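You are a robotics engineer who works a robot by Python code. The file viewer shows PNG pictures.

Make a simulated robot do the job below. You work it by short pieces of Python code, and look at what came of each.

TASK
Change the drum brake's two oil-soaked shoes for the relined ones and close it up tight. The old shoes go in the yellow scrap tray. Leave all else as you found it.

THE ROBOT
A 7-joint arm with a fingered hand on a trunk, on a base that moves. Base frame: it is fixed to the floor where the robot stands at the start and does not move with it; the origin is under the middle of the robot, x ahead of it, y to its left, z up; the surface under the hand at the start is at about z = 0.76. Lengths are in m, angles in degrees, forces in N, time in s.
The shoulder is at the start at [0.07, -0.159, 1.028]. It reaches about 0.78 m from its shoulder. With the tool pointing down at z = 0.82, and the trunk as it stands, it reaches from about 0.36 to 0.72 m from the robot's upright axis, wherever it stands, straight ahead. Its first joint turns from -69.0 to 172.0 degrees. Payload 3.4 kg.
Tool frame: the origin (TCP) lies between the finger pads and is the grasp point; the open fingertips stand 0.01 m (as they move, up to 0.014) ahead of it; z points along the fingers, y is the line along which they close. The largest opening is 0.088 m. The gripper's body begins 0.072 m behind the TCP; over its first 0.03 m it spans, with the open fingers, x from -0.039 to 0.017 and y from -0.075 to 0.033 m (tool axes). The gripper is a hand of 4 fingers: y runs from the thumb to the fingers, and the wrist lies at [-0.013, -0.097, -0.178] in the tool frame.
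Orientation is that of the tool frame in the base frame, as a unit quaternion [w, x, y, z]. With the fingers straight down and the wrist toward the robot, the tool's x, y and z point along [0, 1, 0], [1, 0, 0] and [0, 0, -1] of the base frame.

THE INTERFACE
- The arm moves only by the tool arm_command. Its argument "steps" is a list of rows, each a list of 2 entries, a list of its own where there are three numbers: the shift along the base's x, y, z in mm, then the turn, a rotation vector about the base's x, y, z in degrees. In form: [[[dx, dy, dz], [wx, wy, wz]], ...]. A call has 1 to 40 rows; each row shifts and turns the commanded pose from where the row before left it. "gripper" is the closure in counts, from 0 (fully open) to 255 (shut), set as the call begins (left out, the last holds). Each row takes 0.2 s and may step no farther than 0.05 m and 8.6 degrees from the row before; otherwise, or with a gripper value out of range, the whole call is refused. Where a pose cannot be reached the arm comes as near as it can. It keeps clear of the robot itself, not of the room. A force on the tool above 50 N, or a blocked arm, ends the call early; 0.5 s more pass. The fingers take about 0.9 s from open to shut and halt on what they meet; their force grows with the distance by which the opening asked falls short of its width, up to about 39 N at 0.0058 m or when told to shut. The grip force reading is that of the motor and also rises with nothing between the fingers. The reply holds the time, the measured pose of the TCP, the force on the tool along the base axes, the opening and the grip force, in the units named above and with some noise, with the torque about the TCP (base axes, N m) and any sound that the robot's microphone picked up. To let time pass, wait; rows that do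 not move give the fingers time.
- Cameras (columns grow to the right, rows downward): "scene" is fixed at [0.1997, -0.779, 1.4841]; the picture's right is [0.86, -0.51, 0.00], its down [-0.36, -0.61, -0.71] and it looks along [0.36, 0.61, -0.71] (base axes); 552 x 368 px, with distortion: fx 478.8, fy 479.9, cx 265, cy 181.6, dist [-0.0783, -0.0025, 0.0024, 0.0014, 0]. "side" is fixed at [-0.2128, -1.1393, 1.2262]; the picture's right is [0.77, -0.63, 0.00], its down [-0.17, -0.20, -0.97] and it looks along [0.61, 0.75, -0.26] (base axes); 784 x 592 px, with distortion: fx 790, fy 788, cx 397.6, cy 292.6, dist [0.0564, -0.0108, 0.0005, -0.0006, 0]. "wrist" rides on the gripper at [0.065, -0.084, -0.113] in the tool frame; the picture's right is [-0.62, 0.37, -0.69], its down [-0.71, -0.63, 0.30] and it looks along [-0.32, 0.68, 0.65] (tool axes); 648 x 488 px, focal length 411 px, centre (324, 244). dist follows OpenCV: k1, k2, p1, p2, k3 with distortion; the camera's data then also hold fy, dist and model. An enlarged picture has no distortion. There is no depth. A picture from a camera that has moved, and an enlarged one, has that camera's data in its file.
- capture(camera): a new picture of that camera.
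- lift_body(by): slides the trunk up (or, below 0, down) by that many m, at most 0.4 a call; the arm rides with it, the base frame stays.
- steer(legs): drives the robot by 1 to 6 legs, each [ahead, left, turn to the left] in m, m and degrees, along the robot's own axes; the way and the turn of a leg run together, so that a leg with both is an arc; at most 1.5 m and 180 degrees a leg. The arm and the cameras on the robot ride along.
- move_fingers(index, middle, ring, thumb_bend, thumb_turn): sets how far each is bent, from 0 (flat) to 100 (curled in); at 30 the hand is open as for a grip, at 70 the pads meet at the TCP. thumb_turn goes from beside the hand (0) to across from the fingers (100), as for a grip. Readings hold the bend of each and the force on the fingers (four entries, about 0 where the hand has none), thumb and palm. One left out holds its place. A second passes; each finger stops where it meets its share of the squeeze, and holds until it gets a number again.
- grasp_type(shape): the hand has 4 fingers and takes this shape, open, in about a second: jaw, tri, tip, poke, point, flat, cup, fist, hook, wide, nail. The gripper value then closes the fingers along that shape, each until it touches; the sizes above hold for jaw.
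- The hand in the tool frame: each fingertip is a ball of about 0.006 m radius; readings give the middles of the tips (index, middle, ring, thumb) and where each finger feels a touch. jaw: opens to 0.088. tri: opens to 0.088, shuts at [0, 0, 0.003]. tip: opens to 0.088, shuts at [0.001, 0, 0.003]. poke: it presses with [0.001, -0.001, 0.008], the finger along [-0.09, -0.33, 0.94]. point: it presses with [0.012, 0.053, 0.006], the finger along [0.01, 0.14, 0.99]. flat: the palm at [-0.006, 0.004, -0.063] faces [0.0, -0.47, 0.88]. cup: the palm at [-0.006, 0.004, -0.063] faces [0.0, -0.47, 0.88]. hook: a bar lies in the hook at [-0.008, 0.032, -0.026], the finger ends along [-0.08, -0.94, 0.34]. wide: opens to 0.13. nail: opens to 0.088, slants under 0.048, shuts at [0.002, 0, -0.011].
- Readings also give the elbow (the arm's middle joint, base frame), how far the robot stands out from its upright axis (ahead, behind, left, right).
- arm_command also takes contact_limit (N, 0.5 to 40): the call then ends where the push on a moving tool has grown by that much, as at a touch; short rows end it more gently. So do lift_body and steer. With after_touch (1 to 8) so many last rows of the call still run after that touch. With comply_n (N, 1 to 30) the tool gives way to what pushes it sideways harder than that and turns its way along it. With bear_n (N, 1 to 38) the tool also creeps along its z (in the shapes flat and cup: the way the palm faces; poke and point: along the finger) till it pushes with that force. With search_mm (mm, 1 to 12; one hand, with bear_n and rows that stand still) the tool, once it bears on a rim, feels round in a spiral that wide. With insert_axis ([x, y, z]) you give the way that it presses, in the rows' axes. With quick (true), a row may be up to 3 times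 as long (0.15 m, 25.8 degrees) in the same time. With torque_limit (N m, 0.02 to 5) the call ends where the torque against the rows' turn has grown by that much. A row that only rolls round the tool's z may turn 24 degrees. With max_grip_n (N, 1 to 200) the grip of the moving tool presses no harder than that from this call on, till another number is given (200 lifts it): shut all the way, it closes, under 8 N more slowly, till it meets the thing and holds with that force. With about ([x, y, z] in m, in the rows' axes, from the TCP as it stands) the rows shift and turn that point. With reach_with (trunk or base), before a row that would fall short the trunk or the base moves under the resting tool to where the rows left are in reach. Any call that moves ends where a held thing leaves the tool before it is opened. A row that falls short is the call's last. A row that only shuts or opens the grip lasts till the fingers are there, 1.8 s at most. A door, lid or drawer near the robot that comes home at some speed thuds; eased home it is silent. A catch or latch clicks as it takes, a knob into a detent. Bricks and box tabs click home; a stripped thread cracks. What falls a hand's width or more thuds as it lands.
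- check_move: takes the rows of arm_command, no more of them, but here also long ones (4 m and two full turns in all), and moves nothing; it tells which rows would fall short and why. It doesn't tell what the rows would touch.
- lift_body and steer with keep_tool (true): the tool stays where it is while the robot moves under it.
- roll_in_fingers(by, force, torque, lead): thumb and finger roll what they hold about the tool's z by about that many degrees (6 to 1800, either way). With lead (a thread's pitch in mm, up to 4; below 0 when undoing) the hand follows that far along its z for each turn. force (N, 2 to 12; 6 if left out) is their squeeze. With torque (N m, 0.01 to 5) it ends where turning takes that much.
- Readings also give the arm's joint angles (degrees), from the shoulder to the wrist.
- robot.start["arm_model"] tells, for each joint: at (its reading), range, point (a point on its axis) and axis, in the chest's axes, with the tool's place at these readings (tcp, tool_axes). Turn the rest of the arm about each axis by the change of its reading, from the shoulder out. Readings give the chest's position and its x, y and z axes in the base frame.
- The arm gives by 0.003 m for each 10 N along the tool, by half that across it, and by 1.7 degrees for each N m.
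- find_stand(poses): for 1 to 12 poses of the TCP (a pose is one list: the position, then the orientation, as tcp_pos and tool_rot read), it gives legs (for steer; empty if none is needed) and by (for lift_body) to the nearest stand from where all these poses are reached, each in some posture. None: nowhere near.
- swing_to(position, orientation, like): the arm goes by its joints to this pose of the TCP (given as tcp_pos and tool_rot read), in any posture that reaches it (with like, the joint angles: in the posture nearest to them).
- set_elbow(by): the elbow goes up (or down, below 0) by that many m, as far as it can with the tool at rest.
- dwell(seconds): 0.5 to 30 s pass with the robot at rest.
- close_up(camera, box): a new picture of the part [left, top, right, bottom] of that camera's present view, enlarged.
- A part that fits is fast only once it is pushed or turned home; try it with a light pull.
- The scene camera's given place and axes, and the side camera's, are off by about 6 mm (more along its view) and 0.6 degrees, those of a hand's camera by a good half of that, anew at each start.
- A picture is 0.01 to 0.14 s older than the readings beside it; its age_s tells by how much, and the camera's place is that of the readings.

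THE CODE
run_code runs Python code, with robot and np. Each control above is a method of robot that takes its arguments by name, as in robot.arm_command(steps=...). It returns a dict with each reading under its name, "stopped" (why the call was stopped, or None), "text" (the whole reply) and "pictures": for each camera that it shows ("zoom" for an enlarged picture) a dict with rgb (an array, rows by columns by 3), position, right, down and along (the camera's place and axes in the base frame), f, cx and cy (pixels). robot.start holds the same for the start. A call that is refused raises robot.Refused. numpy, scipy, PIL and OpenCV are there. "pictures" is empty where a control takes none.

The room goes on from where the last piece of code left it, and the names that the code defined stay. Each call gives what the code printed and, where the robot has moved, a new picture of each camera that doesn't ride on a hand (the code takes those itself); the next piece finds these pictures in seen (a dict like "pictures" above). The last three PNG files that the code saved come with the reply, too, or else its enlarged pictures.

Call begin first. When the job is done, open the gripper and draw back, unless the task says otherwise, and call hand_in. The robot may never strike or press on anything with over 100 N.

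Request:
begin()

```text
The code runs in /workdir/runs/start0.
time_s: 0.0
tcp_pos: [0.3764, -0.4004, 1.0895]
tool_rot: [0.0, 0.707, 0.707, 0.0]
force: [-0.2, -0.1, -0.6]
moment: [-0.01, -0.02, 0.0]
finger_gap: 0.0878
grasp_force: 0.1
shape: jaw
bend: [30.0, 30.0, 30.0, 30.0, 97.0]
finger forces: [0.0, 0.0, 0.0, 0.0, 0.0, 0.0]
fingertips: [[0.0047, 0.0492, 0.0022], [-0.0092, 0.05, 0.0028], [-0.0235, 0.0507, 0.0], [-0.0003, -0.0495, 0.0011]]
joint angles: [166.4, -6.9, -62.9, 101.2, -127.9, 66.3, 103.7]
elbow: [0.1461, -0.1494, 1.299]
trunk travel left (down, up): [-0.65, 0.19]
robot x, y, heading: [0.0004, -0.0007, -0.0]
stands out: [0.44, 0.225, 0.225, 0.457]
chest position: [-0.0006, -0.001, 1.0273]
chest axes: [[1.0, 0.0, -0.0001], [0.0, 1.0, 0.0012], [0.0001, -0.0012, 1.0]]
at 0 s; pictures: scene, side
```

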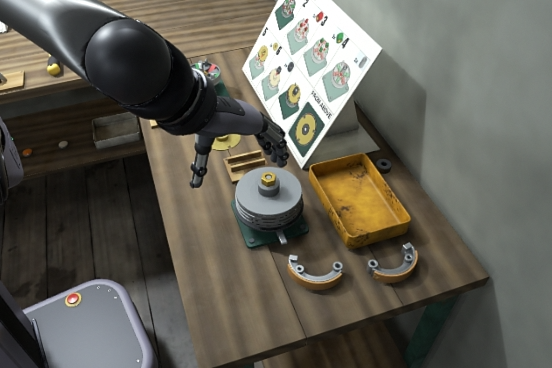

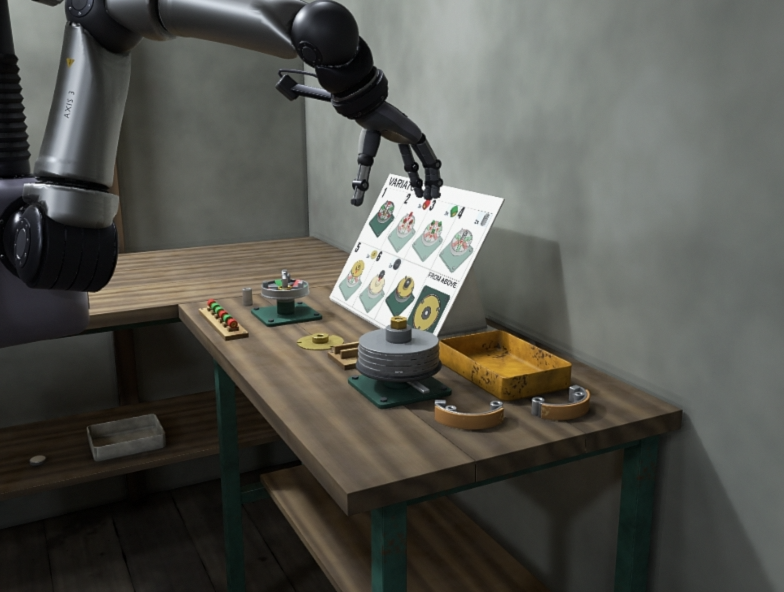

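```python
from PIL import Image
import cv2, json
def save(p,name,s=1):
    im=Image.fromarray(p['rgb'].astype(np.uint8))
    if s!=1: im=im.resize((int(im.width*s),int(im.height*s)),Image.LANCZOS)
    im.save(name)
print(robot.start.keys())
print(robot.start['arm_model'])
r=robot.close_up(camera='scene',box=[200,130,440,310]); save(r['pictures']['zoom'],'a.png'); print(r['pictures']['zoom']['rgb'].shape, r['text'])
r=robot.close_up(camera='side',box=[300,290,600,450]); save(r['pictures']['zoom'],'b.png')
r=robot.capture(camera='wrist'); save(r['pictures']['wrist'],'c.png')
print({k:v for k,v in r['pictures']['wrist'].items() if k!='rgb'})
```

```text
dict_keys(['stopped', 'text', 'time_s', 'tcp_pos', 'tool_rot', 'force', 'moment', 'finger_gap', 'grasp_force', 'shape', 'bend', 'finger forces', 'fingertips', 'joint angles', 'elbow', 'trunk travel left (down, up)', 'robot x, y, heading', 'stands out', 'chest position', 'chest axes', 'pictures', 'arm_model'])
{'at': [166.42, -6.93, -62.87, 101.19, -127.93, 66.32, 103.66], 'range': [[-66.0, 170.0], [-23.0, 147.0], [-147.0, 147.0], [2.0, 144.0], [-164.0, 164.0], [-115.0, 115.0], [-172.0, 172.0]], 'point': [[0.0699, -0.0909, 0.0004], [0.0699, -0.1575, 0.0005], [0.0894, -0.1473, 0.0814], [0.1484, -0.1487, 0.2703], [0.1963, -0.2334, 0.2797], [0.2787, -0.4104, 0.2422], [0.3118, -0.4105, 0.1983]], 'axis': [[0.0, -1.0, 0.0012], [0.9721, -0.0003, -0.2346], [0.2329, 0.1218, 0.9648], [0.8522, 0.4524, -0.2629], [0.4144, -0.8903, -0.1888], [0.7758, 0.2371, 0.5847], [0.6022, -0.0016, -0.7983]], 'slides': [False, False, False, False, False, False, False], 'tcp': [0.3756, -0.3981, 0.0644], 'tool_axes': [[0.0001, 1.0, -0.0019], [1.0, -0.0001, 0.0005], [0.0005, -0.0019, -1.0]]}
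(372, 552, 3) 2.05 times; it has an f, cx and cy of its own
{'position': array([ 0.2914, -0.3355,  1.2017]), 'right': array([ 0.3671, -0.6213,  0.6923]), 'down': array([-0.6304, -0.7134, -0.3059]), 'along': array([ 0.684 , -0.3242, -0.6536]), 'f': 411.0, 'cx': 324.0, 'cy': 244.0, 'age_s': 0.035}
at 0 s; pictures: a.png, b.png, c.png
```

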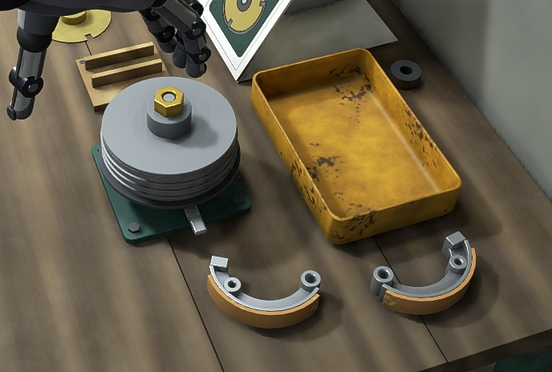

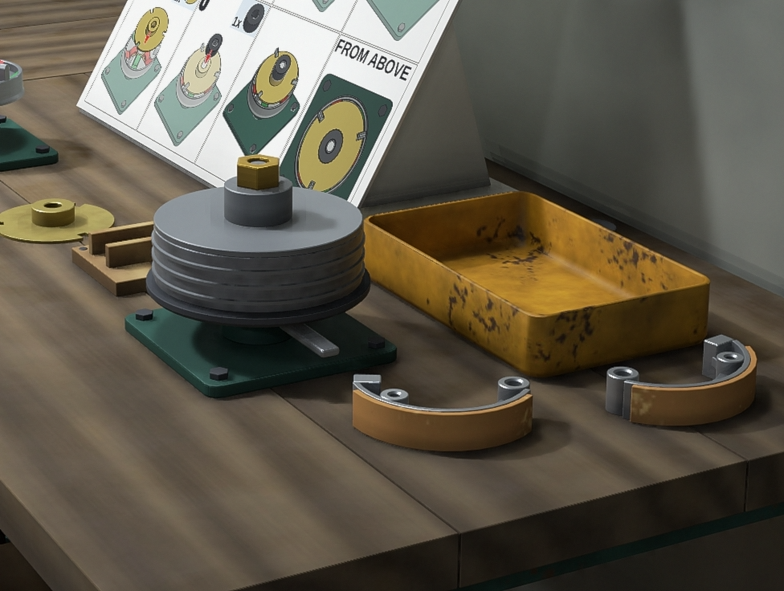

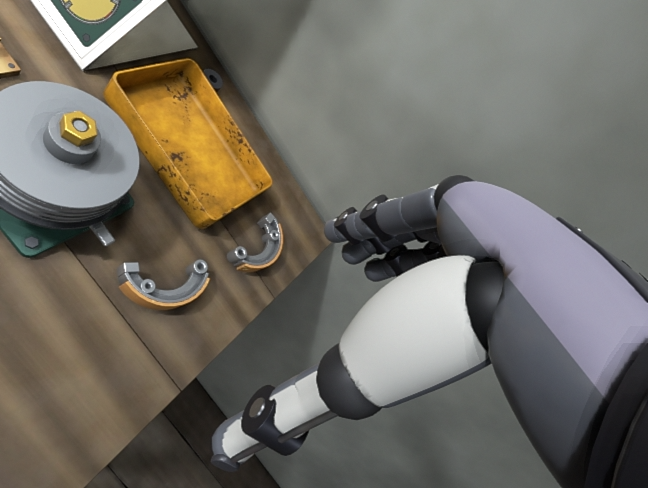

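```python
r=robot.close_up(camera='side',box=[335,300,465,410]); save(r['pictures']['zoom'],'a.png')
r=robot.close_up(camera='side',box=[420,360,610,450]); save(r['pictures']['zoom'],'b.png')
r=robot.close_up(camera='side',box=[180,160,520,380]); save(r['pictures']['zoom'],'c.png')
for k in ['scene','side']:
    print({a:b for a,b in robot.start['pictures'][k].items() if a!='rgb'})
print({a:b for a,b in r['pictures']['zoom'].items() if a!='rgb'})
```

```text
{'position': array([ 0.1997, -0.779 ,  1.4841]), 'right': array([ 0.8605, -0.5094,  0.    ]), 'down': array([-0.3609, -0.6097, -0.7057]), 'along': array([ 0.3595,  0.6073, -0.7085]), 'f': 478.8, 'cx': 265.0, 'cy': 181.6, 'fy': 479.9, 'dist': array([-0.0783, -0.0025,  0.0024,  0.0014,  0.    ]), 'model': 'radial', 'age_s': 0.051}
{'position': array([-0.2128, -1.1393,  1.2262]), 'right': array([ 0.7745, -0.6326,  0.    ]), 'down': array([-0.1655, -0.2027, -0.9652]), 'along': array([ 0.6105,  0.7475, -0.2617]), 'f': 790.0, 'cx': 397.6, 'cy': 292.6, 'fy': 788.0, 'dist': array([ 0.0564, -0.0108,  0.0005, -0.0006,  0.    ]), 'model': 'radial', 'age_s': 0.078}
{'position': array([-0.2128, -1.1393,  1.2262]), 'right': array([ 0.7745, -0.6326,  0.    ]), 'down': array([-0.1655, -0.2027, -0.9652]), 'along': array([ 0.6105,  0.7475, -0.2617]), 'f': 1827.8, 'cx': 501.0, 'cy': 347.8, 'age_s': 0.078}
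at 0 s; pictures: a.png, b.png, c.png
```

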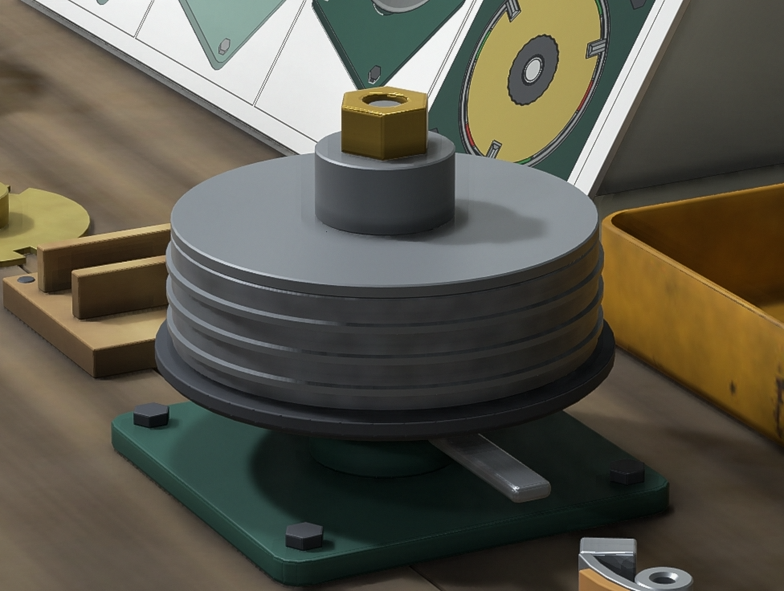

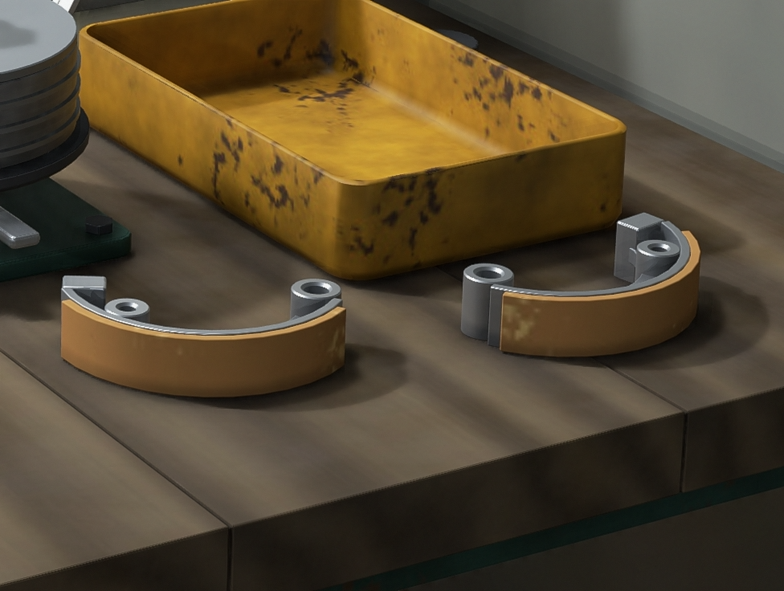

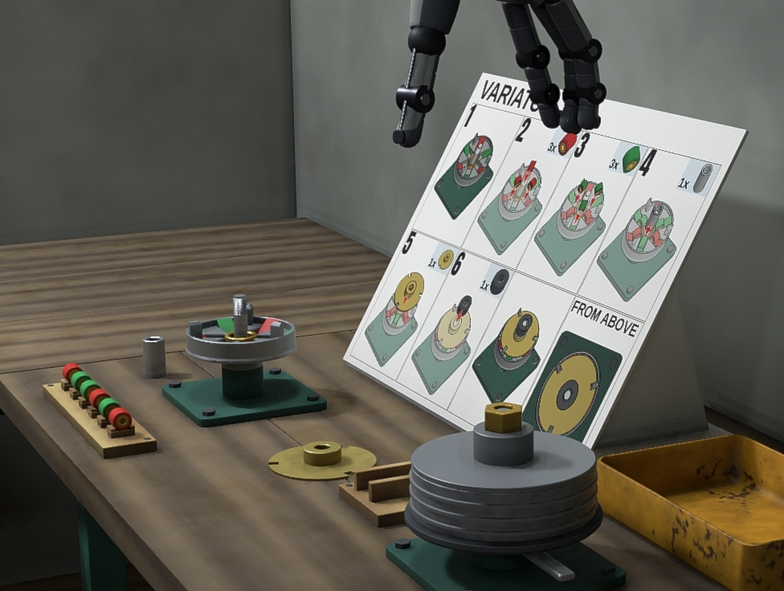

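```python
from scipy.spatial.transform import Rotation as Rot
np.set_printoptions(precision=4,suppress=True,linewidth=150)
def ray(p,u,v):
    fx=p['f']; fy=p.get('fy',fx)
    if 'dist' in p:
        K=np.array([[fx,0,p['cx']],[0,fy,p['cy']],[0,0,1.]])
        x,y=cv2.undistortPoints(np.array([[[u,v]]],float),K,np.array(p['dist'],float))[0,0]
    else:
        x=(u-p['cx'])/fx; y=(v-p['cy'])/fy
    d=np.array(p['along'])+x*np.array(p['right'])+y*np.array(p['down'])
    return np.array(p['position']),d/np.linalg.norm(d)
def proj(p,P):
    P=np.atleast_2d(P)-np.array(p['position'])
    c=np.stack([P@p['right'],P@p['down'],P@p['along']],1)
    fx=p['f']; fy=p.get('fy',fx)
    if 'dist' in p:
        K=np.array([[fx,0,p['cx']],[0,fy,p['cy']],[0,0,1.]])
        return cv2.projectPoints(c,np.zeros(3),np.zeros(3),K,np.array(p['dist'],float))[0][:,0]
    return np.stack([c[:,0]/c[:,2]*fx+p['cx'],c[:,1]/c[:,2]*fy+p['cy']],1)
def onz(p,u,v,z):
    o,d=ray(p,u,v); return o+d*(z-o[2])/d[2]
def tri(*obs):
    A=np.zeros((3,3));b=np.zeros(3);rs=[]
    for p,u,v in obs:
        o,d=ray(p,u,v);M=np.eye(3)-np.outer(d,d);A+=M;b+=M@o;rs.append((o,M))
    X=np.linalg.solve(A,b)
    return X,np.array([np.linalg.norm(M@(X-o)) for o,M in rs])
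def zoom(cam,box,name=None):
    p=robot.close_up(camera=cam,box=[int(b) for b in box])['pictures']['zoom']
    if name: save(p,name)
    return p
def cap(cam='wrist',name=None):
    p=robot.capture(camera=cam)['pictures'][cam]
    if name: save(p,name)
    return p
zs=zoom('scene',[220,150,325,255],'a.png')
zs2=zoom('scene',[275,230,425,300],'b.png')
zw=zoom('wrist',[0,60,300,320],'c.png')
zd=zoom('side',[335,300,465,410]); zd2=zoom('side',[420,360,610,450])
print(zs['rgb'].shape,zs2['rgb'].shape,zw['rgb'].shape)
```

```text
(372, 552, 3) (372, 552, 3) (488, 648, 3)
at 0 s; pictures: a.png, b.png, c.png
```

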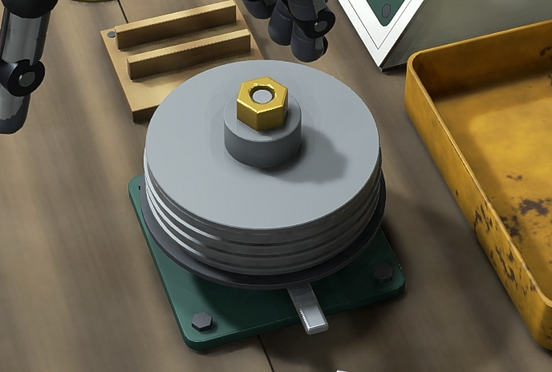

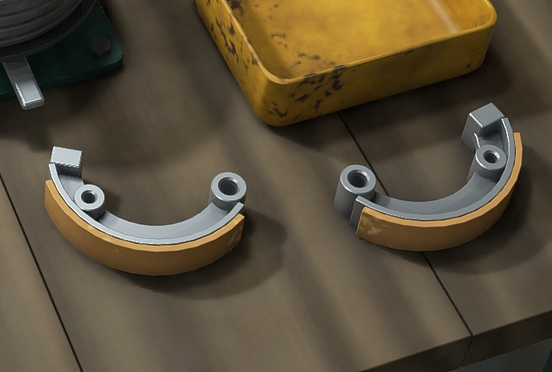

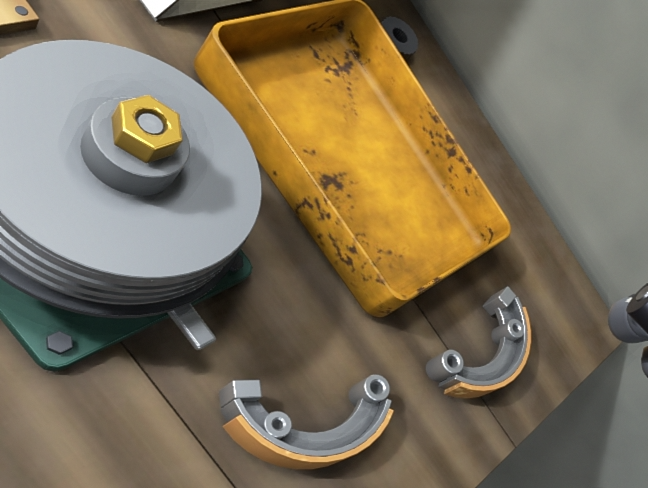

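```python
print('nut',tri((zs,262,93),(zw,150,120),(zd,385,98)))
print('eye1',tri((zs2,228,185),(zw,376,387),(zd2,316,288)))
print('sp1',tri((zs2,89,196),(zw,278,424),(zd2,127,306)))
print('toe1',tri((zs2,66,156),(zw,246,389),(zd2,84,281)))
print('eye2',tri((zs2,357,178),(zw,452,361),(zd2,488,272)))
print('sp2',tri((zs2,491,156),(zw,515,327),(zd2,657,248)))
print('toe2',tri((zs2,486,115),(zw,506,297),(zd2,639,220)))
print('bolt',tri((zs,202,320),(zw,59,342),(zd,305,531)))
print('lever',tri((zs,317,327),(zw,206,342),(zd,532,490)))
X=tri((zs,262,93),(zw,150,120),(zd,385,98))[0]
for p in (zs,zw,zd): print(proj(p,X), p['f'])
```

```text
nut (array([ 0.5168, -0.249 ,  0.873 ]), array([0.005 , 0.0052, 0.0006]))
eye1 (array([ 0.5563, -0.4205,  0.7796]), array([0.0048, 0.0048, 0.001 ]))
sp1 (array([ 0.4945, -0.3919,  0.7807]), array([0.0045, 0.0042, 0.0008]))
toe1 (array([ 0.4977, -0.3665,  0.7805]), array([0.0047, 0.0045, 0.0007]))
eye2 (array([ 0.6129, -0.4488,  0.7793]), array([0.0049, 0.005 , 0.0014]))
sp2 (array([ 0.6783, -0.4713,  0.7782]), array([0.0055, 0.0052, 0.0021]))
toe2 (array([ 0.6928, -0.4515,  0.7787]), array([0.0058, 0.0059, 0.0021]))
bolt (array([ 0.4559, -0.2895,  0.771 ]), array([0.0048, 0.0042, 0.0007]))
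lever (array([ 0.4994, -0.334 ,  0.7858]), array([0.0046, 0.0042, 0.0006]))
[[254.8871  99.6663]] 1697.2
[[158.8124 111.7059]] 771.4
[[385.4968 100.057 ]] 4241.8
at 0 s; pictures: none, as the robot has not moved
```

```python
S0=robot.start['pictures']['scene']; D0=robot.start['pictures']['side']
for n,a,b in [('table near-right corner',(199,368),(349,496)),('table far-right',(488,279),(682,411)),('poster bl',None,(329,298)),('poster br',(304,168),None),('poster top r',(383,47),(505,197)),('tray FR',(349,237),(504,377)),('tray RR',(411,217),(571,364)),('tray FL',(309,166),(440,338)),('tray RL',(366,153),(503,330))]:
    if a and b: print(n,tri((S0,*a),(D0,*b)))
    elif a: print(n,onz(S0,*a,0.76))
    else: print(n,onz(D0,*b,0.76))
print(onz(D0,349,496,.76),onz(D0,179,305,.76))
print('stand',onz(S0,223,158,.77),onz(S0,232,180,.77),onz(S0,260,150,.77))
print('disc',onz(D0,320,343,.762),'knob',onz(S0,384,164,.77))

def Rq(q): return Rot.from_quat([q[1],q[2],q[3],q[0]])
def qR(R): q=R.as_quat(); return [float(q[3]),float(q[0]),float(q[1]),float(q[2])]
R0=Rot.from_matrix(np.array([[0,1,0],[1,0,0],[0,0,-1.]]).T)
def Ryaw(a): return Rot.from_euler('z',a,degrees=True)*R0
last=dict(robot.start)
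def upd(r):
    global last
    if 'tcp_pos' in r: last=r
    return r
def pose(): return np.array(last['tcp_pos'],float),Rq(last['tool_rot'])
def show(r=None):
    r=r or last
    R=Rq(r['tool_rot']); e=(R*R0.inv()).as_rotvec(degrees=True)
    print('t',r['time_s'],'pos',np.array(r['tcp_pos']),'rv',np.round(e,1),'F',r['force'],'M',r['moment'],'gap',r['finger_gap'],'gf',r['grasp_force'],'stop',r['stopped'])
def mkrows(dp,dR,step=0.03,astep=6):
    rv=dR.as_rotvec(degrees=True)
    n=int(max(1,np.ceil(np.linalg.norm(dp)/step),np.ceil(np.linalg.norm(rv)/astep)))
    return [[[float(x) for x in dp*1000/n],[float(x) for x in rv/n]] for _ in range(n)]
def chk(P,R,frm=None):
    p,r=pose() if frm is None else frm
    return robot.check_move(steps=mkrows(np.array(P)-p,R*r.inv(),0.05,8))['text']
print(chk([0.517,-0.249,0.95],R0))
print(chk([0.53,-0.42,0.78],R0))
print(chk([0.65,-0.48,0.78],R0))
print(robot.dwell(seconds=0.5)['text'])
```

```text
table near-right corner (array([ 0.2729, -0.4528,  0.7501]), array([0.0009, 0.0009]))
table far-right (array([ 0.7875, -0.5727,  0.7573]), array([0.0028, 0.0028]))
poster bl [0.7292 0.2525 0.76  ]
poster br [ 0.6623 -0.1657  0.76  ]
poster top r (array([ 0.8103, -0.1871,  1.025 ]), array([0.0015, 0.0015]))
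tray FR (array([ 0.6056, -0.3894,  0.7983]), array([0.0018, 0.0018]))
tray RR (array([ 0.7395, -0.408 ,  0.7932]), array([0.0032, 0.0032]))
tray FL (array([ 0.6477, -0.2005,  0.8014]), array([0.0008, 0.0008]))
tray RL (array([ 0.7819, -0.2216,  0.7936]), array([0.0024, 0.0024]))
[ 0.2633 -0.4679  0.76  ] [0.4519 0.4079 0.76  ]
stand [ 0.5195 -0.056   0.77  ] [ 0.5045 -0.1273  0.77  ] [ 0.6034 -0.0748  0.77  ]
disc [0.5393 0.0043 0.762 ] knob [ 0.8146 -0.2529  0.77  ]
every row is in reach
fingertips at the last pose, as now bent (base frame): [[0.565, -0.243, 0.949], [0.566, -0.257, 0.948], [0.566, -0.271, 0.951], [0.466, -0.248, 0.95]]
every row is in reach
fingertips at the last pose, as now bent (base frame): [[0.578, -0.414, 0.78], [0.579, -0.428, 0.779], [0.579, -0.442, 0.782], [0.479, -0.419, 0.781]]
would fall short: row 9 (row 9: the arm is stretched; short by 0.023 m and 0.0 degrees; no clear posture reaches the last pose from here; it does with the base 0.1 m ahead and 0.0 to the left; it does with the tool turned by [-21.0, -21.0, 0.0] degrees about the base axes; with reach_with the robot looks for a place from which the rows are in reach)
fingertips at the last pose, as now bent (base frame): [[0.698, -0.474, 0.779], [0.699, -0.488, 0.778], [0.699, -0.502, 0.781], [0.599, -0.479, 0.78]]
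time_s: 0.5
tcp_pos: [0.3761, -0.4002, 1.0897]
tool_rot: [0.0, 0.707, 0.707, 0.001]
force: [-1.0, 0.6, 0.3]
mean force: [-0.19, 0.24, -0.14]
moment: [-0.02, 0.03, -0.02]
finger_gap: 0.0878
grasp_force: 0.1
shape: jaw
bend: [30.0, 30.0, 30.0, 30.0, 97.0]
finger forces: [0.1, 0.0, 0.0, 0.0, 0.0, 0.0]
fingertips: [[0.0047, 0.0492, 0.0022], [-0.0092, 0.05, 0.0028], [-0.0235, 0.0507, 0.0], [-0.0003, -0.0495, 0.0011]]
joint angles: [166.4, -7.0, -62.9, 101.2, -128.0, 66.4, 103.7]
elbow: [0.1469, -0.1495, 1.2987]
trunk travel left (down, up): [-0.65, 0.19]
robot x, y, heading: [0.0004, -0.0007, -0.0]
stands out: [0.44, 0.225, 0.225, 0.457]
chest position: [-0.0006, -0.001, 1.0273]
chest axes: [[1.0, 0.0, -0.0001], [0.0, 1.0, 0.0012], [0.0001, -0.0012, 1.0]]
at 1 s; pictures: scene, side
```

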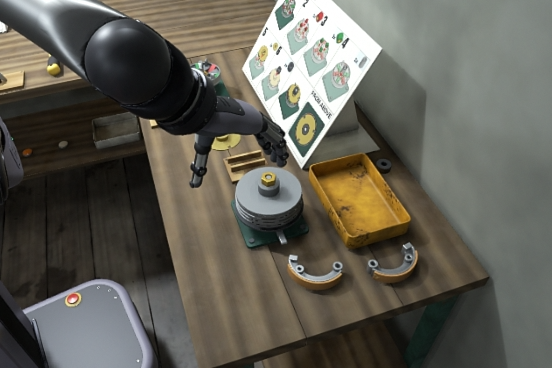

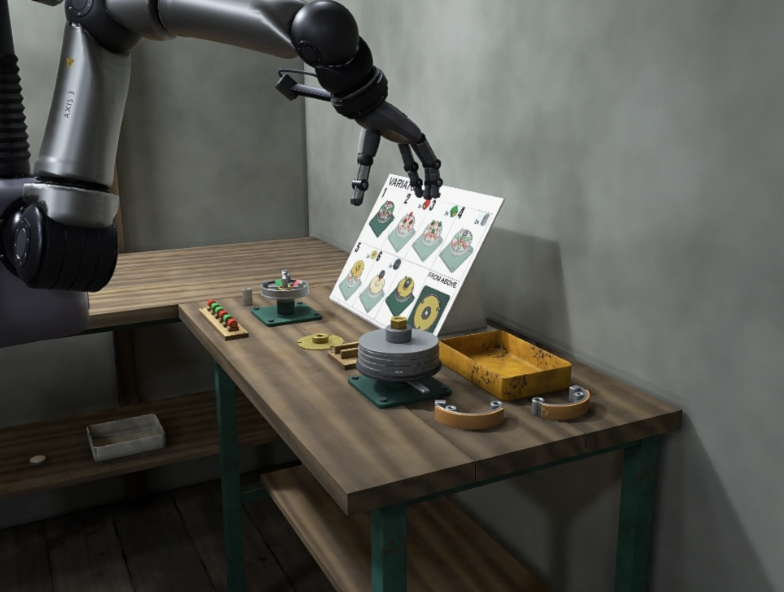

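```python
p0=robot.capture(camera='wrist'); print(p0.keys())
pw=p0['pictures']['wrist']
r=upd(robot.dwell(seconds=0.5))
P,R=pose()
camT=R.inv().apply(pw['position']-P); camR=R.inv().as_matrix()@np.array([pw['right'],pw['down'],pw['along']]).T
print(camT,camR)
camT=np.array([0.065,-0.084,-0.113])
def lookpose(T,dist,R,pix=(200,200)):
    d=np.array([(pix[0]-324)/411,(pix[1]-244)/411,1]);d/=np.linalg.norm(d)
    return np.array(T)-R.apply(camT+camR@d*dist)
for yaw in (-120,-90,-60,-30,0,30,60,90,120):
    R=Ryaw(yaw);P=lookpose([0.517,-0.27,0.82],0.33,R)
    print(yaw,P,chk(P,R)[:200].split('\n')[0])
```

```text
dict_keys(['stopped', 'text', 'taken', 'pictures'])
[ 0.065  -0.0847 -0.1122] [[-0.6209 -0.7135 -0.3244]
 [ 0.3683 -0.6309  0.6829]
 [-0.6921  0.3045  0.6545]]
-120 [ 0.5357 -0.1458  0.9681] would fall short: row 7, 8, 9, 10, 11, 12, 13, 14, 15, 16 (row 7: joint 2, 3 at its end (1 is at the shoulder); short by 0.021 m and 7.0 degrees; another posture of the arm reaches the last pose; with
-90 [ 0.4711 -0.1531  0.9681] would fall short: row 6, 7, 8, 9, 10, 11, 12 (row 6: joint 2, 3, 6 at its end (1 is at the shoulder); short by 0.024 m and 7.0 degrees; another posture of the arm reaches the last pose; with reach_wit
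-60 [ 0.4188 -0.1917  0.9681] would fall short: row 2, 3, 4, 5, 6, 7, 8 (row 2: the arm would meet the robot's body; short by 0.009 m and 2.0 degrees; another posture of the arm reaches the last pose; with reach_with the robot loo
-30 [ 0.3928 -0.2513  0.9681] would fall short: row 3, 4 (row 3: joint 2, 6 at its end (1 is at the shoulder); short by 0.045 m and 7.0 degrees; another posture of the arm reaches the last pose; with reach_with the robot looks for
0 [ 0.4001 -0.3159  0.9681] every row is in reach
30 [ 0.4387 -0.3682  0.9681] every row is in reach
60 [ 0.4983 -0.3942  0.9681] every row is in reach
90 [ 0.5629 -0.3869  0.9681] would fall short: row 11, 12 (row 11: the arm is stretched; short by 0.016 m and 7.0 degrees; no clear posture reaches the last pose from here; it does with the base 0.1 m ahead and 0.0 to the left; i
120 [ 0.6152 -0.3483  0.9681] would fall short: row 11, 12, 13, 14, 15, 16 (row 11: joint 6 at its end (1 is at the shoulder); short by 0.005 m and 2.0 degrees; no clear posture reaches the last pose from here; it does with the ba
at 1 s; pictures: scene, side
```

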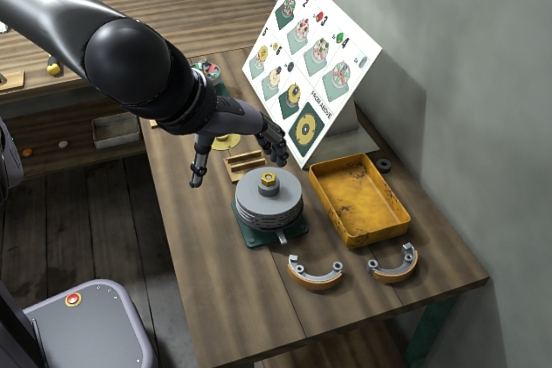

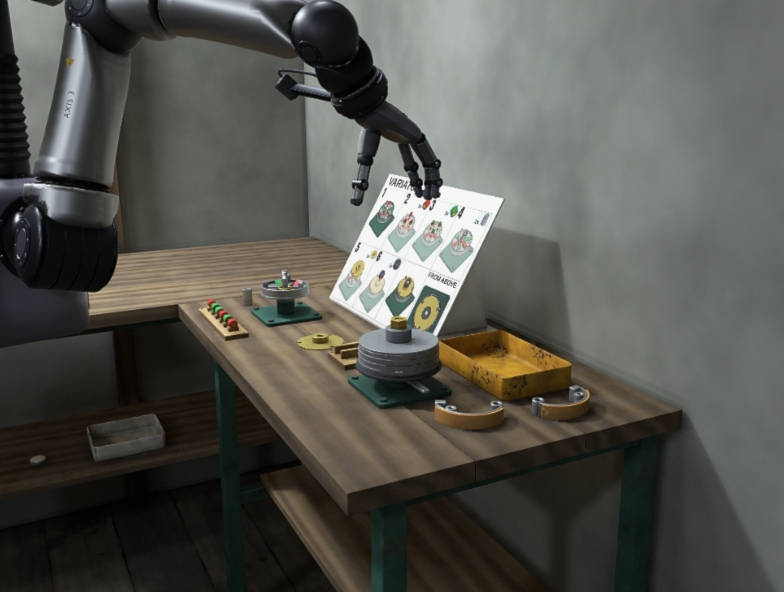

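```python
def go(P,R=None,step=0.03,astep=6,fix=True,**kw):
    p,r=pose()
    if R is None: R=r
    rows=mkrows(np.array(P,float)-p,R*r.inv(),step,astep)
    while rows:
        res=upd(robot.arm_command(steps=rows[:40],**kw)); rows=rows[40:]
        if res['stopped']: print('STOP',res['stopped']); return res
    return res
def rel(d,rv=(0,0,0),step=0.03,astep=6,**kw):
    rows=mkrows(np.array(d,float),Rot.from_rotvec(rv,degrees=True),step,astep)
    res=upd(robot.arm_command(steps=rows,**kw))
    if res['stopped']: print('STOP',res['stopped'])
    return res
views={}
def snap(name,file=None,box=None):
    p=cap('wrist') if box is None else zoom('wrist',box)
    p=dict(p); p['tcp']=pose()
    views[name]=p
    if file: save(p,file)
    return p
for yaw,f in ((0,'a.png'),(30,'b.png'),(60,'c.png')):
    R=Ryaw(yaw);P=lookpose([0.517,-0.27,0.82],0.33,R)
    r=go(P,R); show(); 
    if yaw==0: print(r['text'], r['pictures'].keys())
    upd(robot.dwell(seconds=0.5)); show(); print(last['joint angles'])
    snap('y%d'%yaw,f)
```

```text
t 3.3 pos [ 0.4014 -0.3147  0.9699] rv [ 0.1 -0.1  0. ] F [-0.8, -0.1, 0.8] M [-0.03, 0.0, 0.0] gap 0.0878 gf 0.0 stop None
time_s: 3.3
tcp_pos: [0.4014, -0.3147, 0.9699]
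tool_rot: [0.0, 0.707, 0.707, 0.001]
force: [-0.8, -0.1, 0.8]
moment: [-0.03, 0.0, 0.0]
finger_gap: 0.0878
grasp_force: 0.0
shape: jaw
bend: [30.0, 30.0, 30.0, 30.0, 97.0]
finger forces: [0.0, 0.0, 0.0, 0.0, 0.1, 0.1]
fingertips: [[0.0047, 0.0492, 0.0022], [-0.0092, 0.05, 0.0028], [-0.0235, 0.0507, 0.0], [-0.0003, -0.0495, 0.0011]]
joint angles: [159.7, -18.2, -51.2, 125.8, -103.6, 51.6, 88.1]
elbow: [0.1807, -0.0947, 1.2752]
joints allow a turn about the tool's z of: [0.0, -190.0]
trunk travel left (down, up): [-0.65, 0.19]
robot x, y, heading: [0.0004, -0.0007, -0.0]
stands out: [0.464, 0.225, 0.225, 0.369]
chest position: [-0.0005, -0.0006, 1.0272]
chest axes: [[1.0, 0.0, -0.0002], [0.0, 1.0, 0.0009], [0.0002, -0.0009, 1.0]] dict_keys([])
t 3.8 pos [ 0.4014 -0.3149  0.9701] rv [ 0.1 -0.1  0. ] F [-0.1, -0.1, -0.7] M [0.0, 0.01, -0.01] gap 0.0878 gf 0.0 stop None
[159.7, -18.2, -51.2, 125.7, -103.7, 51.6, 88.1]
t 5.5 pos [ 0.4367 -0.3682  0.967 ] rv [ 0.   0.2 29.7] F [0.9, 0.3, -0.4] M [0.0, -0.02, -0.02] gap 0.0878 gf 0.0 stop None
t 6.0 pos [ 0.4389 -0.3686  0.9682] rv [ 0.1  0.2 30.3] F [0.3, -0.1, -0.1] M [0.0, 0.03, -0.05] gap 0.0878 gf 0.0 stop None
[152.5, 4.0, -50.9, 99.7, -117.9, 66.7, 72.0]
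t 7.5 pos [ 0.4977 -0.3935  0.9682] rv [-0.2  0.2 60. ] F [0.1, 0.4, 0.5] M [0.04, 0.01, -0.01] gap 0.0878 gf 0.1 stop None
t 8.0 pos [ 0.4977 -0.3936  0.9683] rv [-0.2  0.  59.9] F [-0.9, 0.3, -0.7] M [-0.02, 0.0, 0.03] gap 0.0878 gf 0.1 stop None
[136.4, 19.3, -43.2, 62.1, -127.4, 88.2, 65.8]
at 8 s; pictures: scene, side, a.png, b.png, c.png
```

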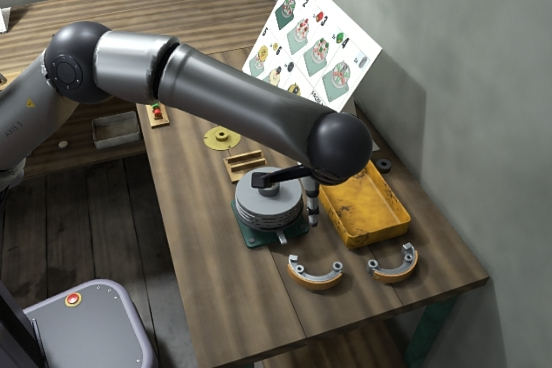

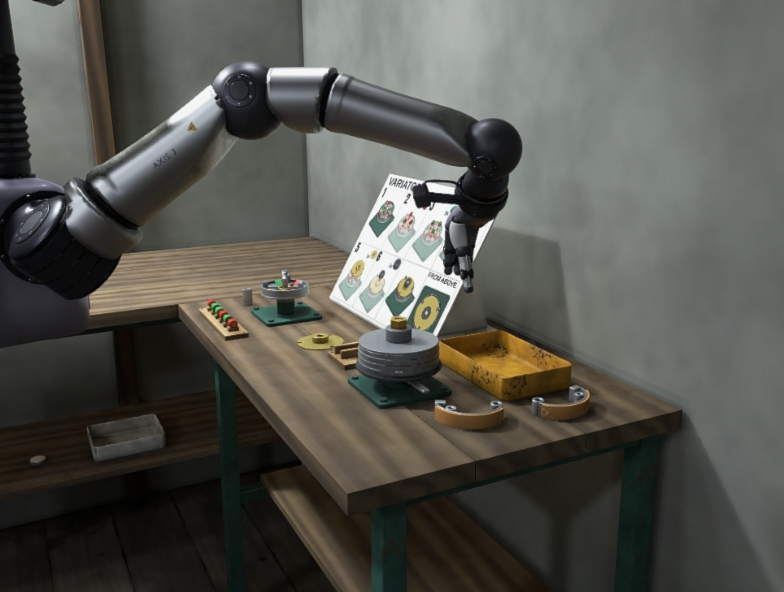

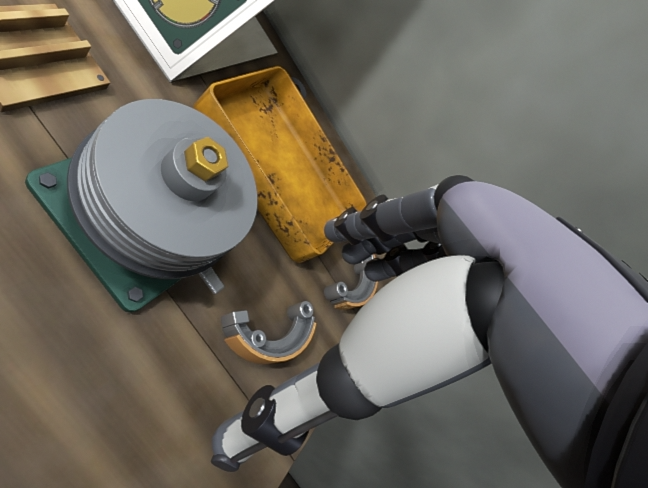

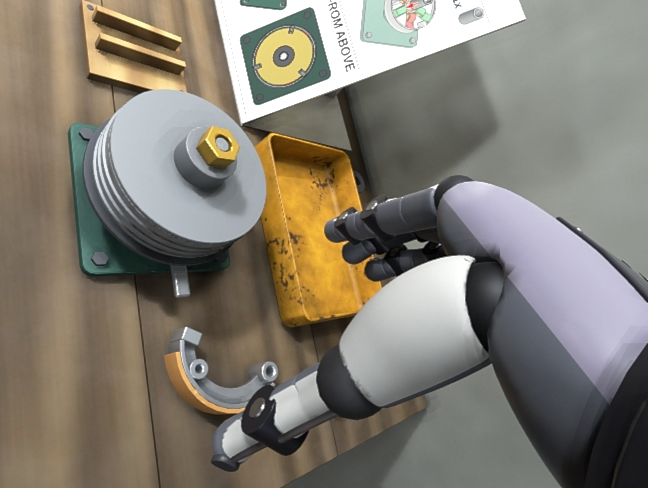

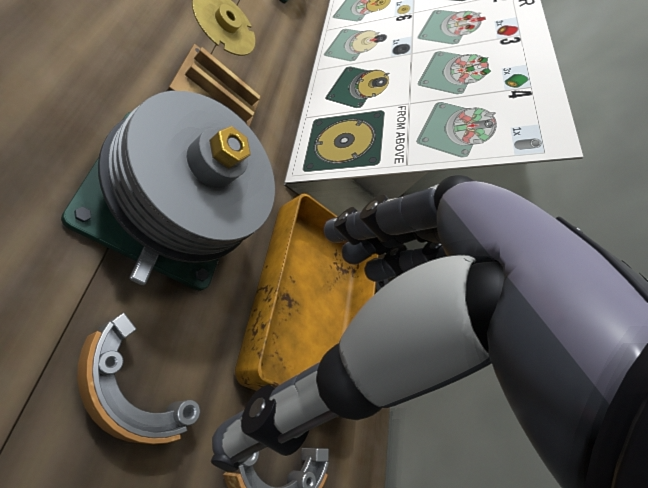

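```python
def Rt(yaw,tx=0,ty=0):
    # tilt about tool axes
    return Ryaw(yaw)*Rot.from_rotvec([tx,ty,0],degrees=True)
plan=[('v1',45,0,0,0.38,(200,200)),('v2',45,15,0,0.36,(180,160)),('v3',30,20,10,0.36,(200,250)),('v4',15,20,15,0.33,(160,200)),('v5',15,0,15,0.30,(220,150)),('v6',15,-10,0,0.34,(150,200)),('v7',15,0,-12,0.36,(260,120)),('v8',0,10,0,0.40,(200,200))]
prev=pose()
for n,y,tx,ty,d,pix in plan:
    R=Rt(y,tx,ty);P=lookpose([0.53,-0.27,0.82],d,R,pix)
    t=chk(P,R,None)
    print(n,P,R.apply(camR[:,2]),t[:150].split('\n')[0])
```

```text
v1 [ 0.4562 -0.4046  1.0076] [ 0.7123  0.2535 -0.6545] every row is in reach
v2 [ 0.5172 -0.3931  1.017 ] [ 0.576   0.1172 -0.8089] every row is in reach
v3 [ 0.5195 -0.3325  1.027 ] [ 0.4483  0.0422 -0.8929] every row is in reach
v4 [ 0.5168 -0.3854  0.9832] [ 0.4224 -0.0077 -0.9063] every row is in reach
v5 [ 0.4327 -0.3875  0.9028] [ 0.6969  0.0377 -0.7162] every row is in reach
v6 [ 0.4229 -0.3708  0.9719] [ 0.8433 -0.1099 -0.526 ] every row is in reach
v7 [ 0.3517 -0.3544  0.9456] [ 0.777  -0.2612 -0.5728] every row is in reach
v8 [ 0.4082 -0.3119  1.0481] [ 0.5588 -0.3244 -0.7631] every row is in reach
at 8 s; pictures: scene, side
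```

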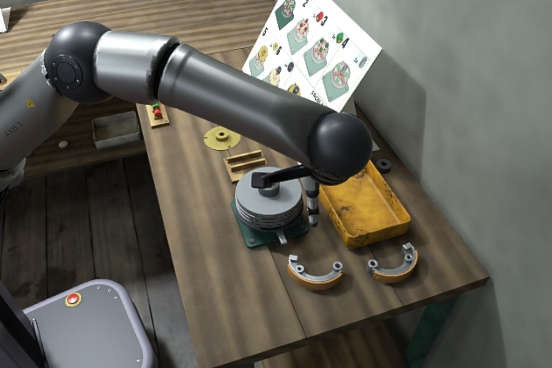

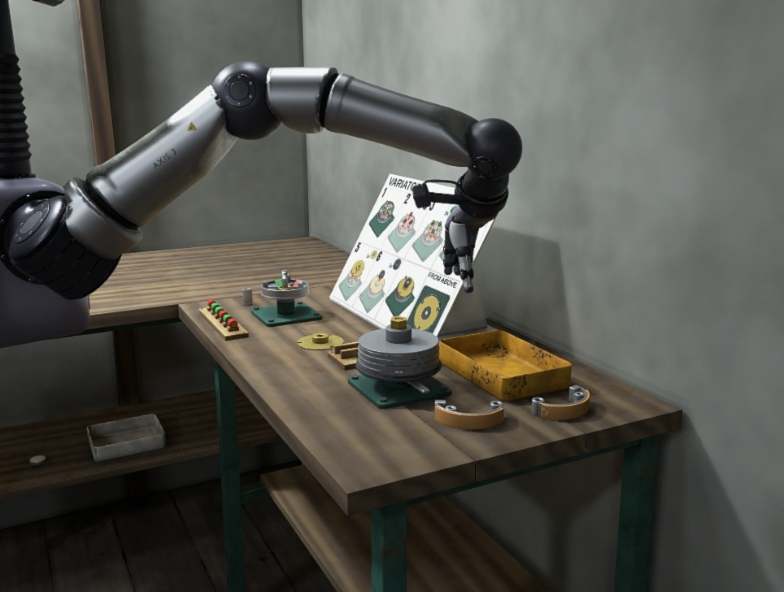

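```python
for n,y,tx,ty,d,pix in plan:
    R=Rt(y,tx,ty);P=lookpose([0.53,-0.27,0.82],d,R,pix)
    if P[2]<0.94: P[2]=0.94
    go(P,R); upd(robot.dwell(seconds=0.6)); show()
    snap(n)
    snap(n+'a',box=[0,0,324,244]); snap(n+'b',box=[0,244,324,488]); snap(n+'c',box=[200,0,524,244])
ims=[views[n]['rgb'] for n,*_ in plan]
Image.fromarray(np.vstack([np.hstack(ims[:2]),np.hstack(ims[2:4])])).save('a.png')
Image.fromarray(np.vstack([np.hstack(ims[4:6]),np.hstack(ims[6:8])])).save('b.png')
for n in views:
    p=views[n];P,R=p['tcp']
    if len(n)==2 or n[0]=='y': print(n,R.inv().apply(p['position']-P), p['age_s'])
```

```text
t 9.7 pos [ 0.4561 -0.4055  1.0084] rv [-0.3 -0.2 44.6] F [0.2, 0.1, -0.5] M [-0.02, -0.01, -0.02] gap 0.0878 gf 0.1 stop None
t 11.5 pos [ 0.5169 -0.3921  1.017 ] rv [-5.6 14.3 44.8] F [-0.6, 1.5, -0.9] M [0.0, 0.0, -0.01] gap 0.0878 gf 0.2 stop None
t 14.1 pos [ 0.5194 -0.3332  1.0244] rv [ 4.5 22.1 29.7] F [0.6, -0.2, 1.6] M [0.0, 0.0, -0.01] gap 0.0878 gf 0.1 stop None
t 15.8 pos [ 0.5169 -0.3843  0.9858] rv [12.1 21.9 15. ] F [0.1, 0.3, 0.3] M [-0.02, 0.01, -0.01] gap 0.0878 gf 0.1 stop None
t 17.8 pos [ 0.4313 -0.3886  0.9399] rv [15.3  1.8 14.8] F [0.2, 0.2, -0.9] M [0.0, 0.04, 0.01] gap 0.0878 gf 0.0 stop None
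t 20.5 pos [ 0.4239 -0.3702  0.9712] rv [ 1.1 -9.6 14.8] F [0.3, 0.0, 0.4] M [-0.03, 0.0, 0.0] gap 0.0878 gf 0.1 stop None
t 22.3 pos [ 0.3508 -0.3564  0.9462] rv [-12.   -1.9  15.1] F [-0.5, 0.4, -0.9] M [0.0, 0.02, 0.01] gap 0.0878 gf 0.1 stop None
t 24.7 pos [ 0.4077 -0.3103  1.0469] rv [-0.2 10.3  0.2] F [0.3, -0.7, -0.5] M [0.01, 0.01, -0.02] gap 0.0878 gf 0.2 stop None
y0 [ 0.0638 -0.0837 -0.1131] 0.031
y30 [ 0.0653 -0.0838 -0.1114] 0.027
y60 [ 0.065  -0.0851 -0.1124] 0.024
v1 [ 0.0635 -0.0834 -0.1108] 0.044
v2 [ 0.0648 -0.0849 -0.1107] 0.024
v3 [ 0.065 -0.085 -0.112] 0.036
v4 [ 0.064  -0.0847 -0.1106] 0.033
v5 [ 0.066  -0.0851 -0.1114] 0.03
v6 [ 0.0652 -0.0857 -0.1114] 0.042
v7 [ 0.0654 -0.0842 -0.1108] 0.022
v8 [ 0.066  -0.0831 -0.1124] 0.044
at 25 s; pictures: scene, side, a.png, b.png
```

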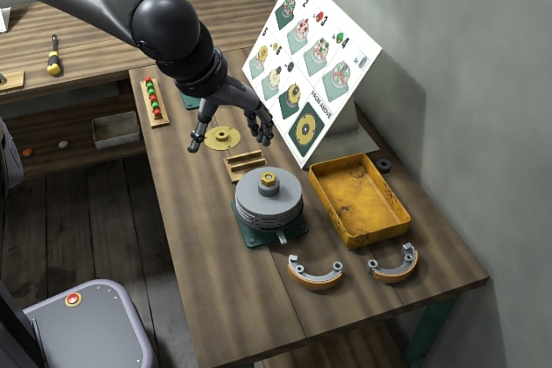

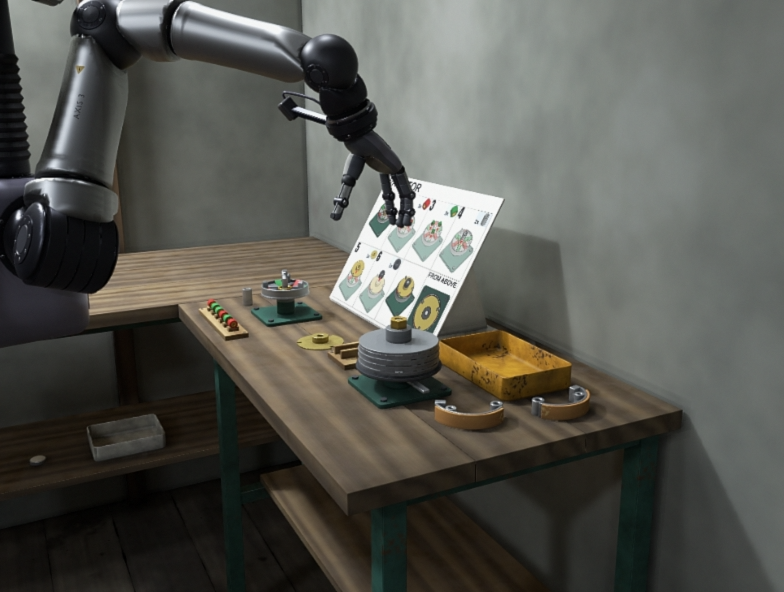

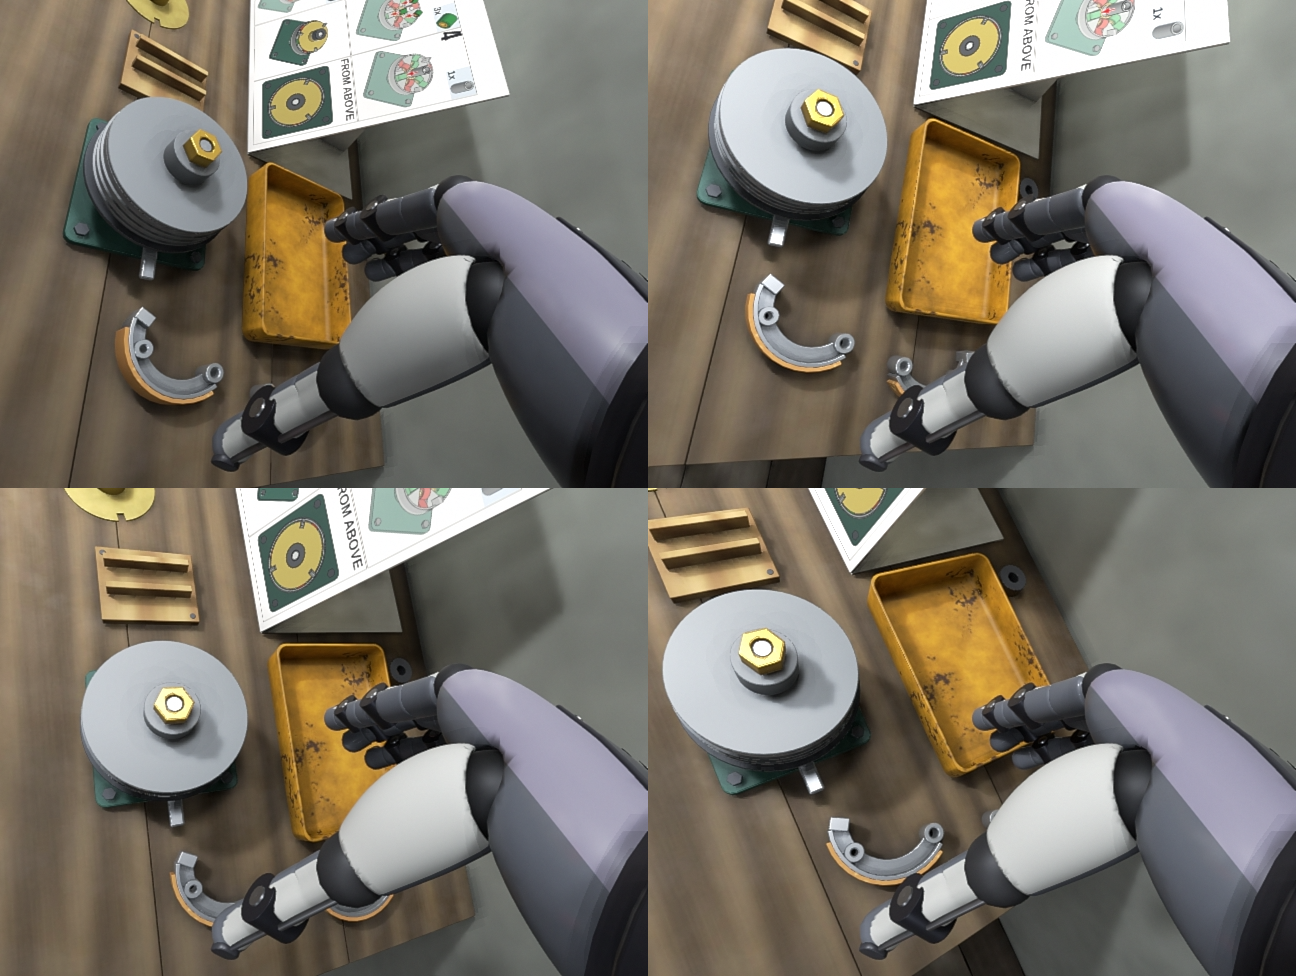

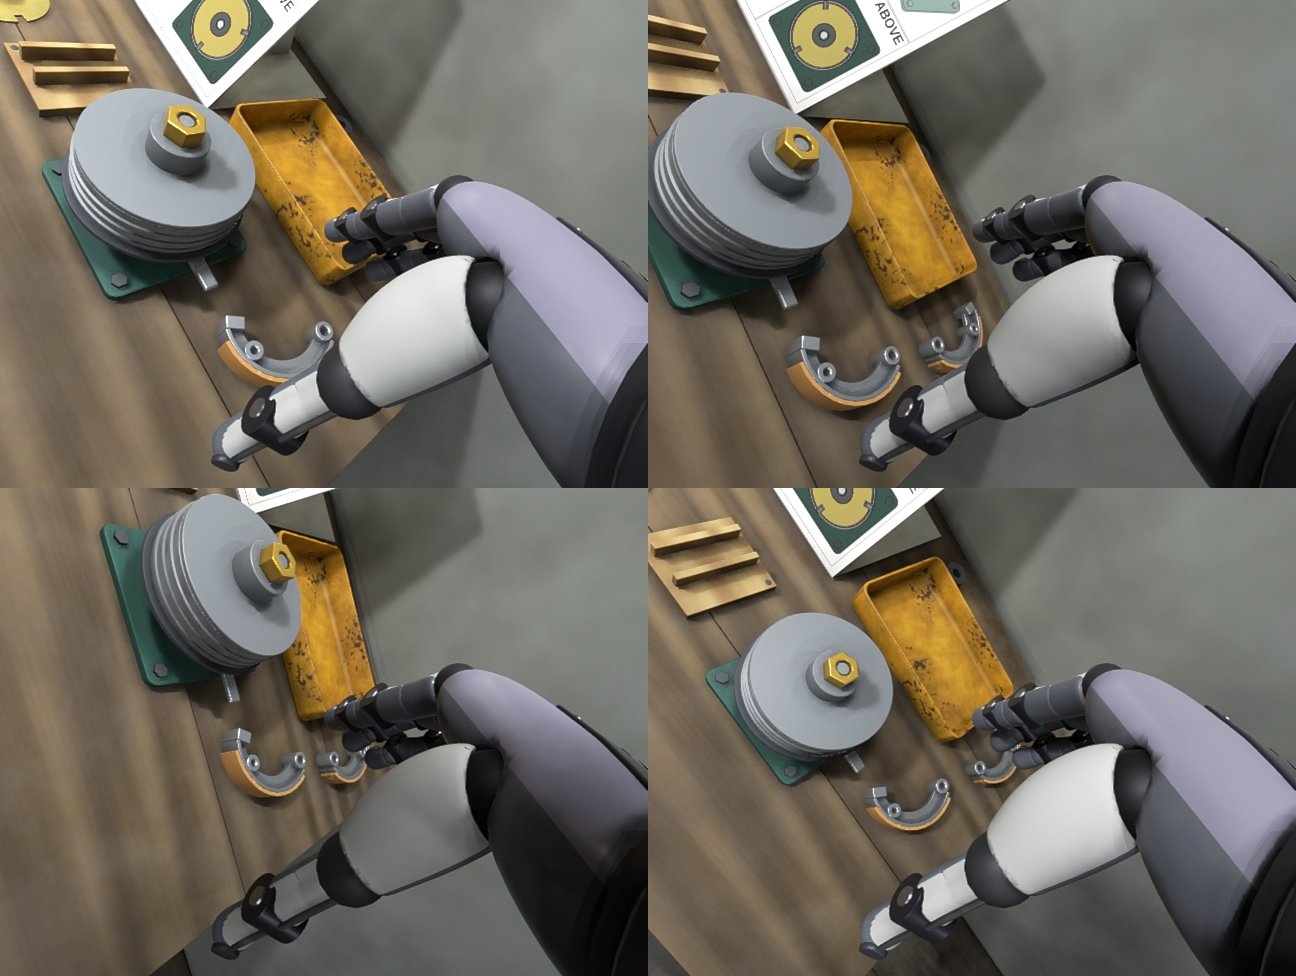

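```python
from scipy.optimize import least_squares
names=['y0','y30','y60']+[p[0] for p in plan]
mask=np.ones((488,648),np.uint8)*255
cv2.fillPoly(mask,[np.array([[315,220],[380,185],[460,165],[648,230],[648,488],[200,488],[205,420],[250,380],[310,345],[360,285]])],0)
sift=cv2.SIFT_create(contrastThreshold=0.015)
feat={}
for n in names:
    g=cv2.cvtColor(views[n]['rgb'].astype(np.uint8),cv2.COLOR_RGB2GRAY)
    g2=cv2.resize(g,None,fx=2,fy=2,interpolation=cv2.INTER_CUBIC)
    k,d=sift.detectAndCompute(g2,cv2.resize(mask,None,fx=2,fy=2))
    feat[n]=((np.array([x.pt for x in k])-0.25+0.5)/2-0.5,d)
print([len(feat[n][0]) for n in names])
bf=cv2.BFMatcher()
pairs=[]
for i,a in enumerate(names):
    for j,b in enumerate(names):
        if j<=i: continue
        c=0
        for m,m2 in bf.knnMatch(feat[a][1],feat[b][1],k=2):
            if m.distance<0.72*m2.distance:
                ua=feat[a][0][m.queryIdx];ub=feat[b][0][m.trainIdx]
                X,e=tri((views[a],*ua),(views[b],*ub))
                if e.max()<0.003 and 0.74<X[2]<1.05 and 0.3<X[0]<0.9:
                    pairs.append((i,m.queryIdx,j,m.trainIdx));c+=1
print(len(pairs))
par={}
def find(x):
    while par.setdefault(x,x)!=x: x=par[x]
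    return x
for i,a,j,b in pairs: par[find((i,a))]=find((j,b))
tr={}
for x in list(par): tr.setdefault(find(x),[]).append(x)
tracks=[t for t in tr.values() if len(t)>=3 and len(set(i for i,_ in t))==len(t)]
print(len(tracks),np.bincount([len(t) for t in tracks]))
good=[]
for t in tracks:
    X,e=tri(*[(views[names[i]],*feat[names[i]][0][a]) for i,a in t])
    if e.max()<0.004: good.append((t,X,e.mean()))
print(len(good),np.mean([g[2] for g in good]),np.bincount([i for g in good for i,_ in g[0]]))
```

```text
[1578, 2203, 2988, 2895, 2443, 1962, 1556, 1592, 2137, 1532, 1642]
8501
935 [  0   0   0 363 198 135 103  53  37  29  11   6]
889 0.0009097593712957657 [364 415 335 463 399 278 313 395 470 271 365]
at 25 s; pictures: none, as the robot has not moved
```

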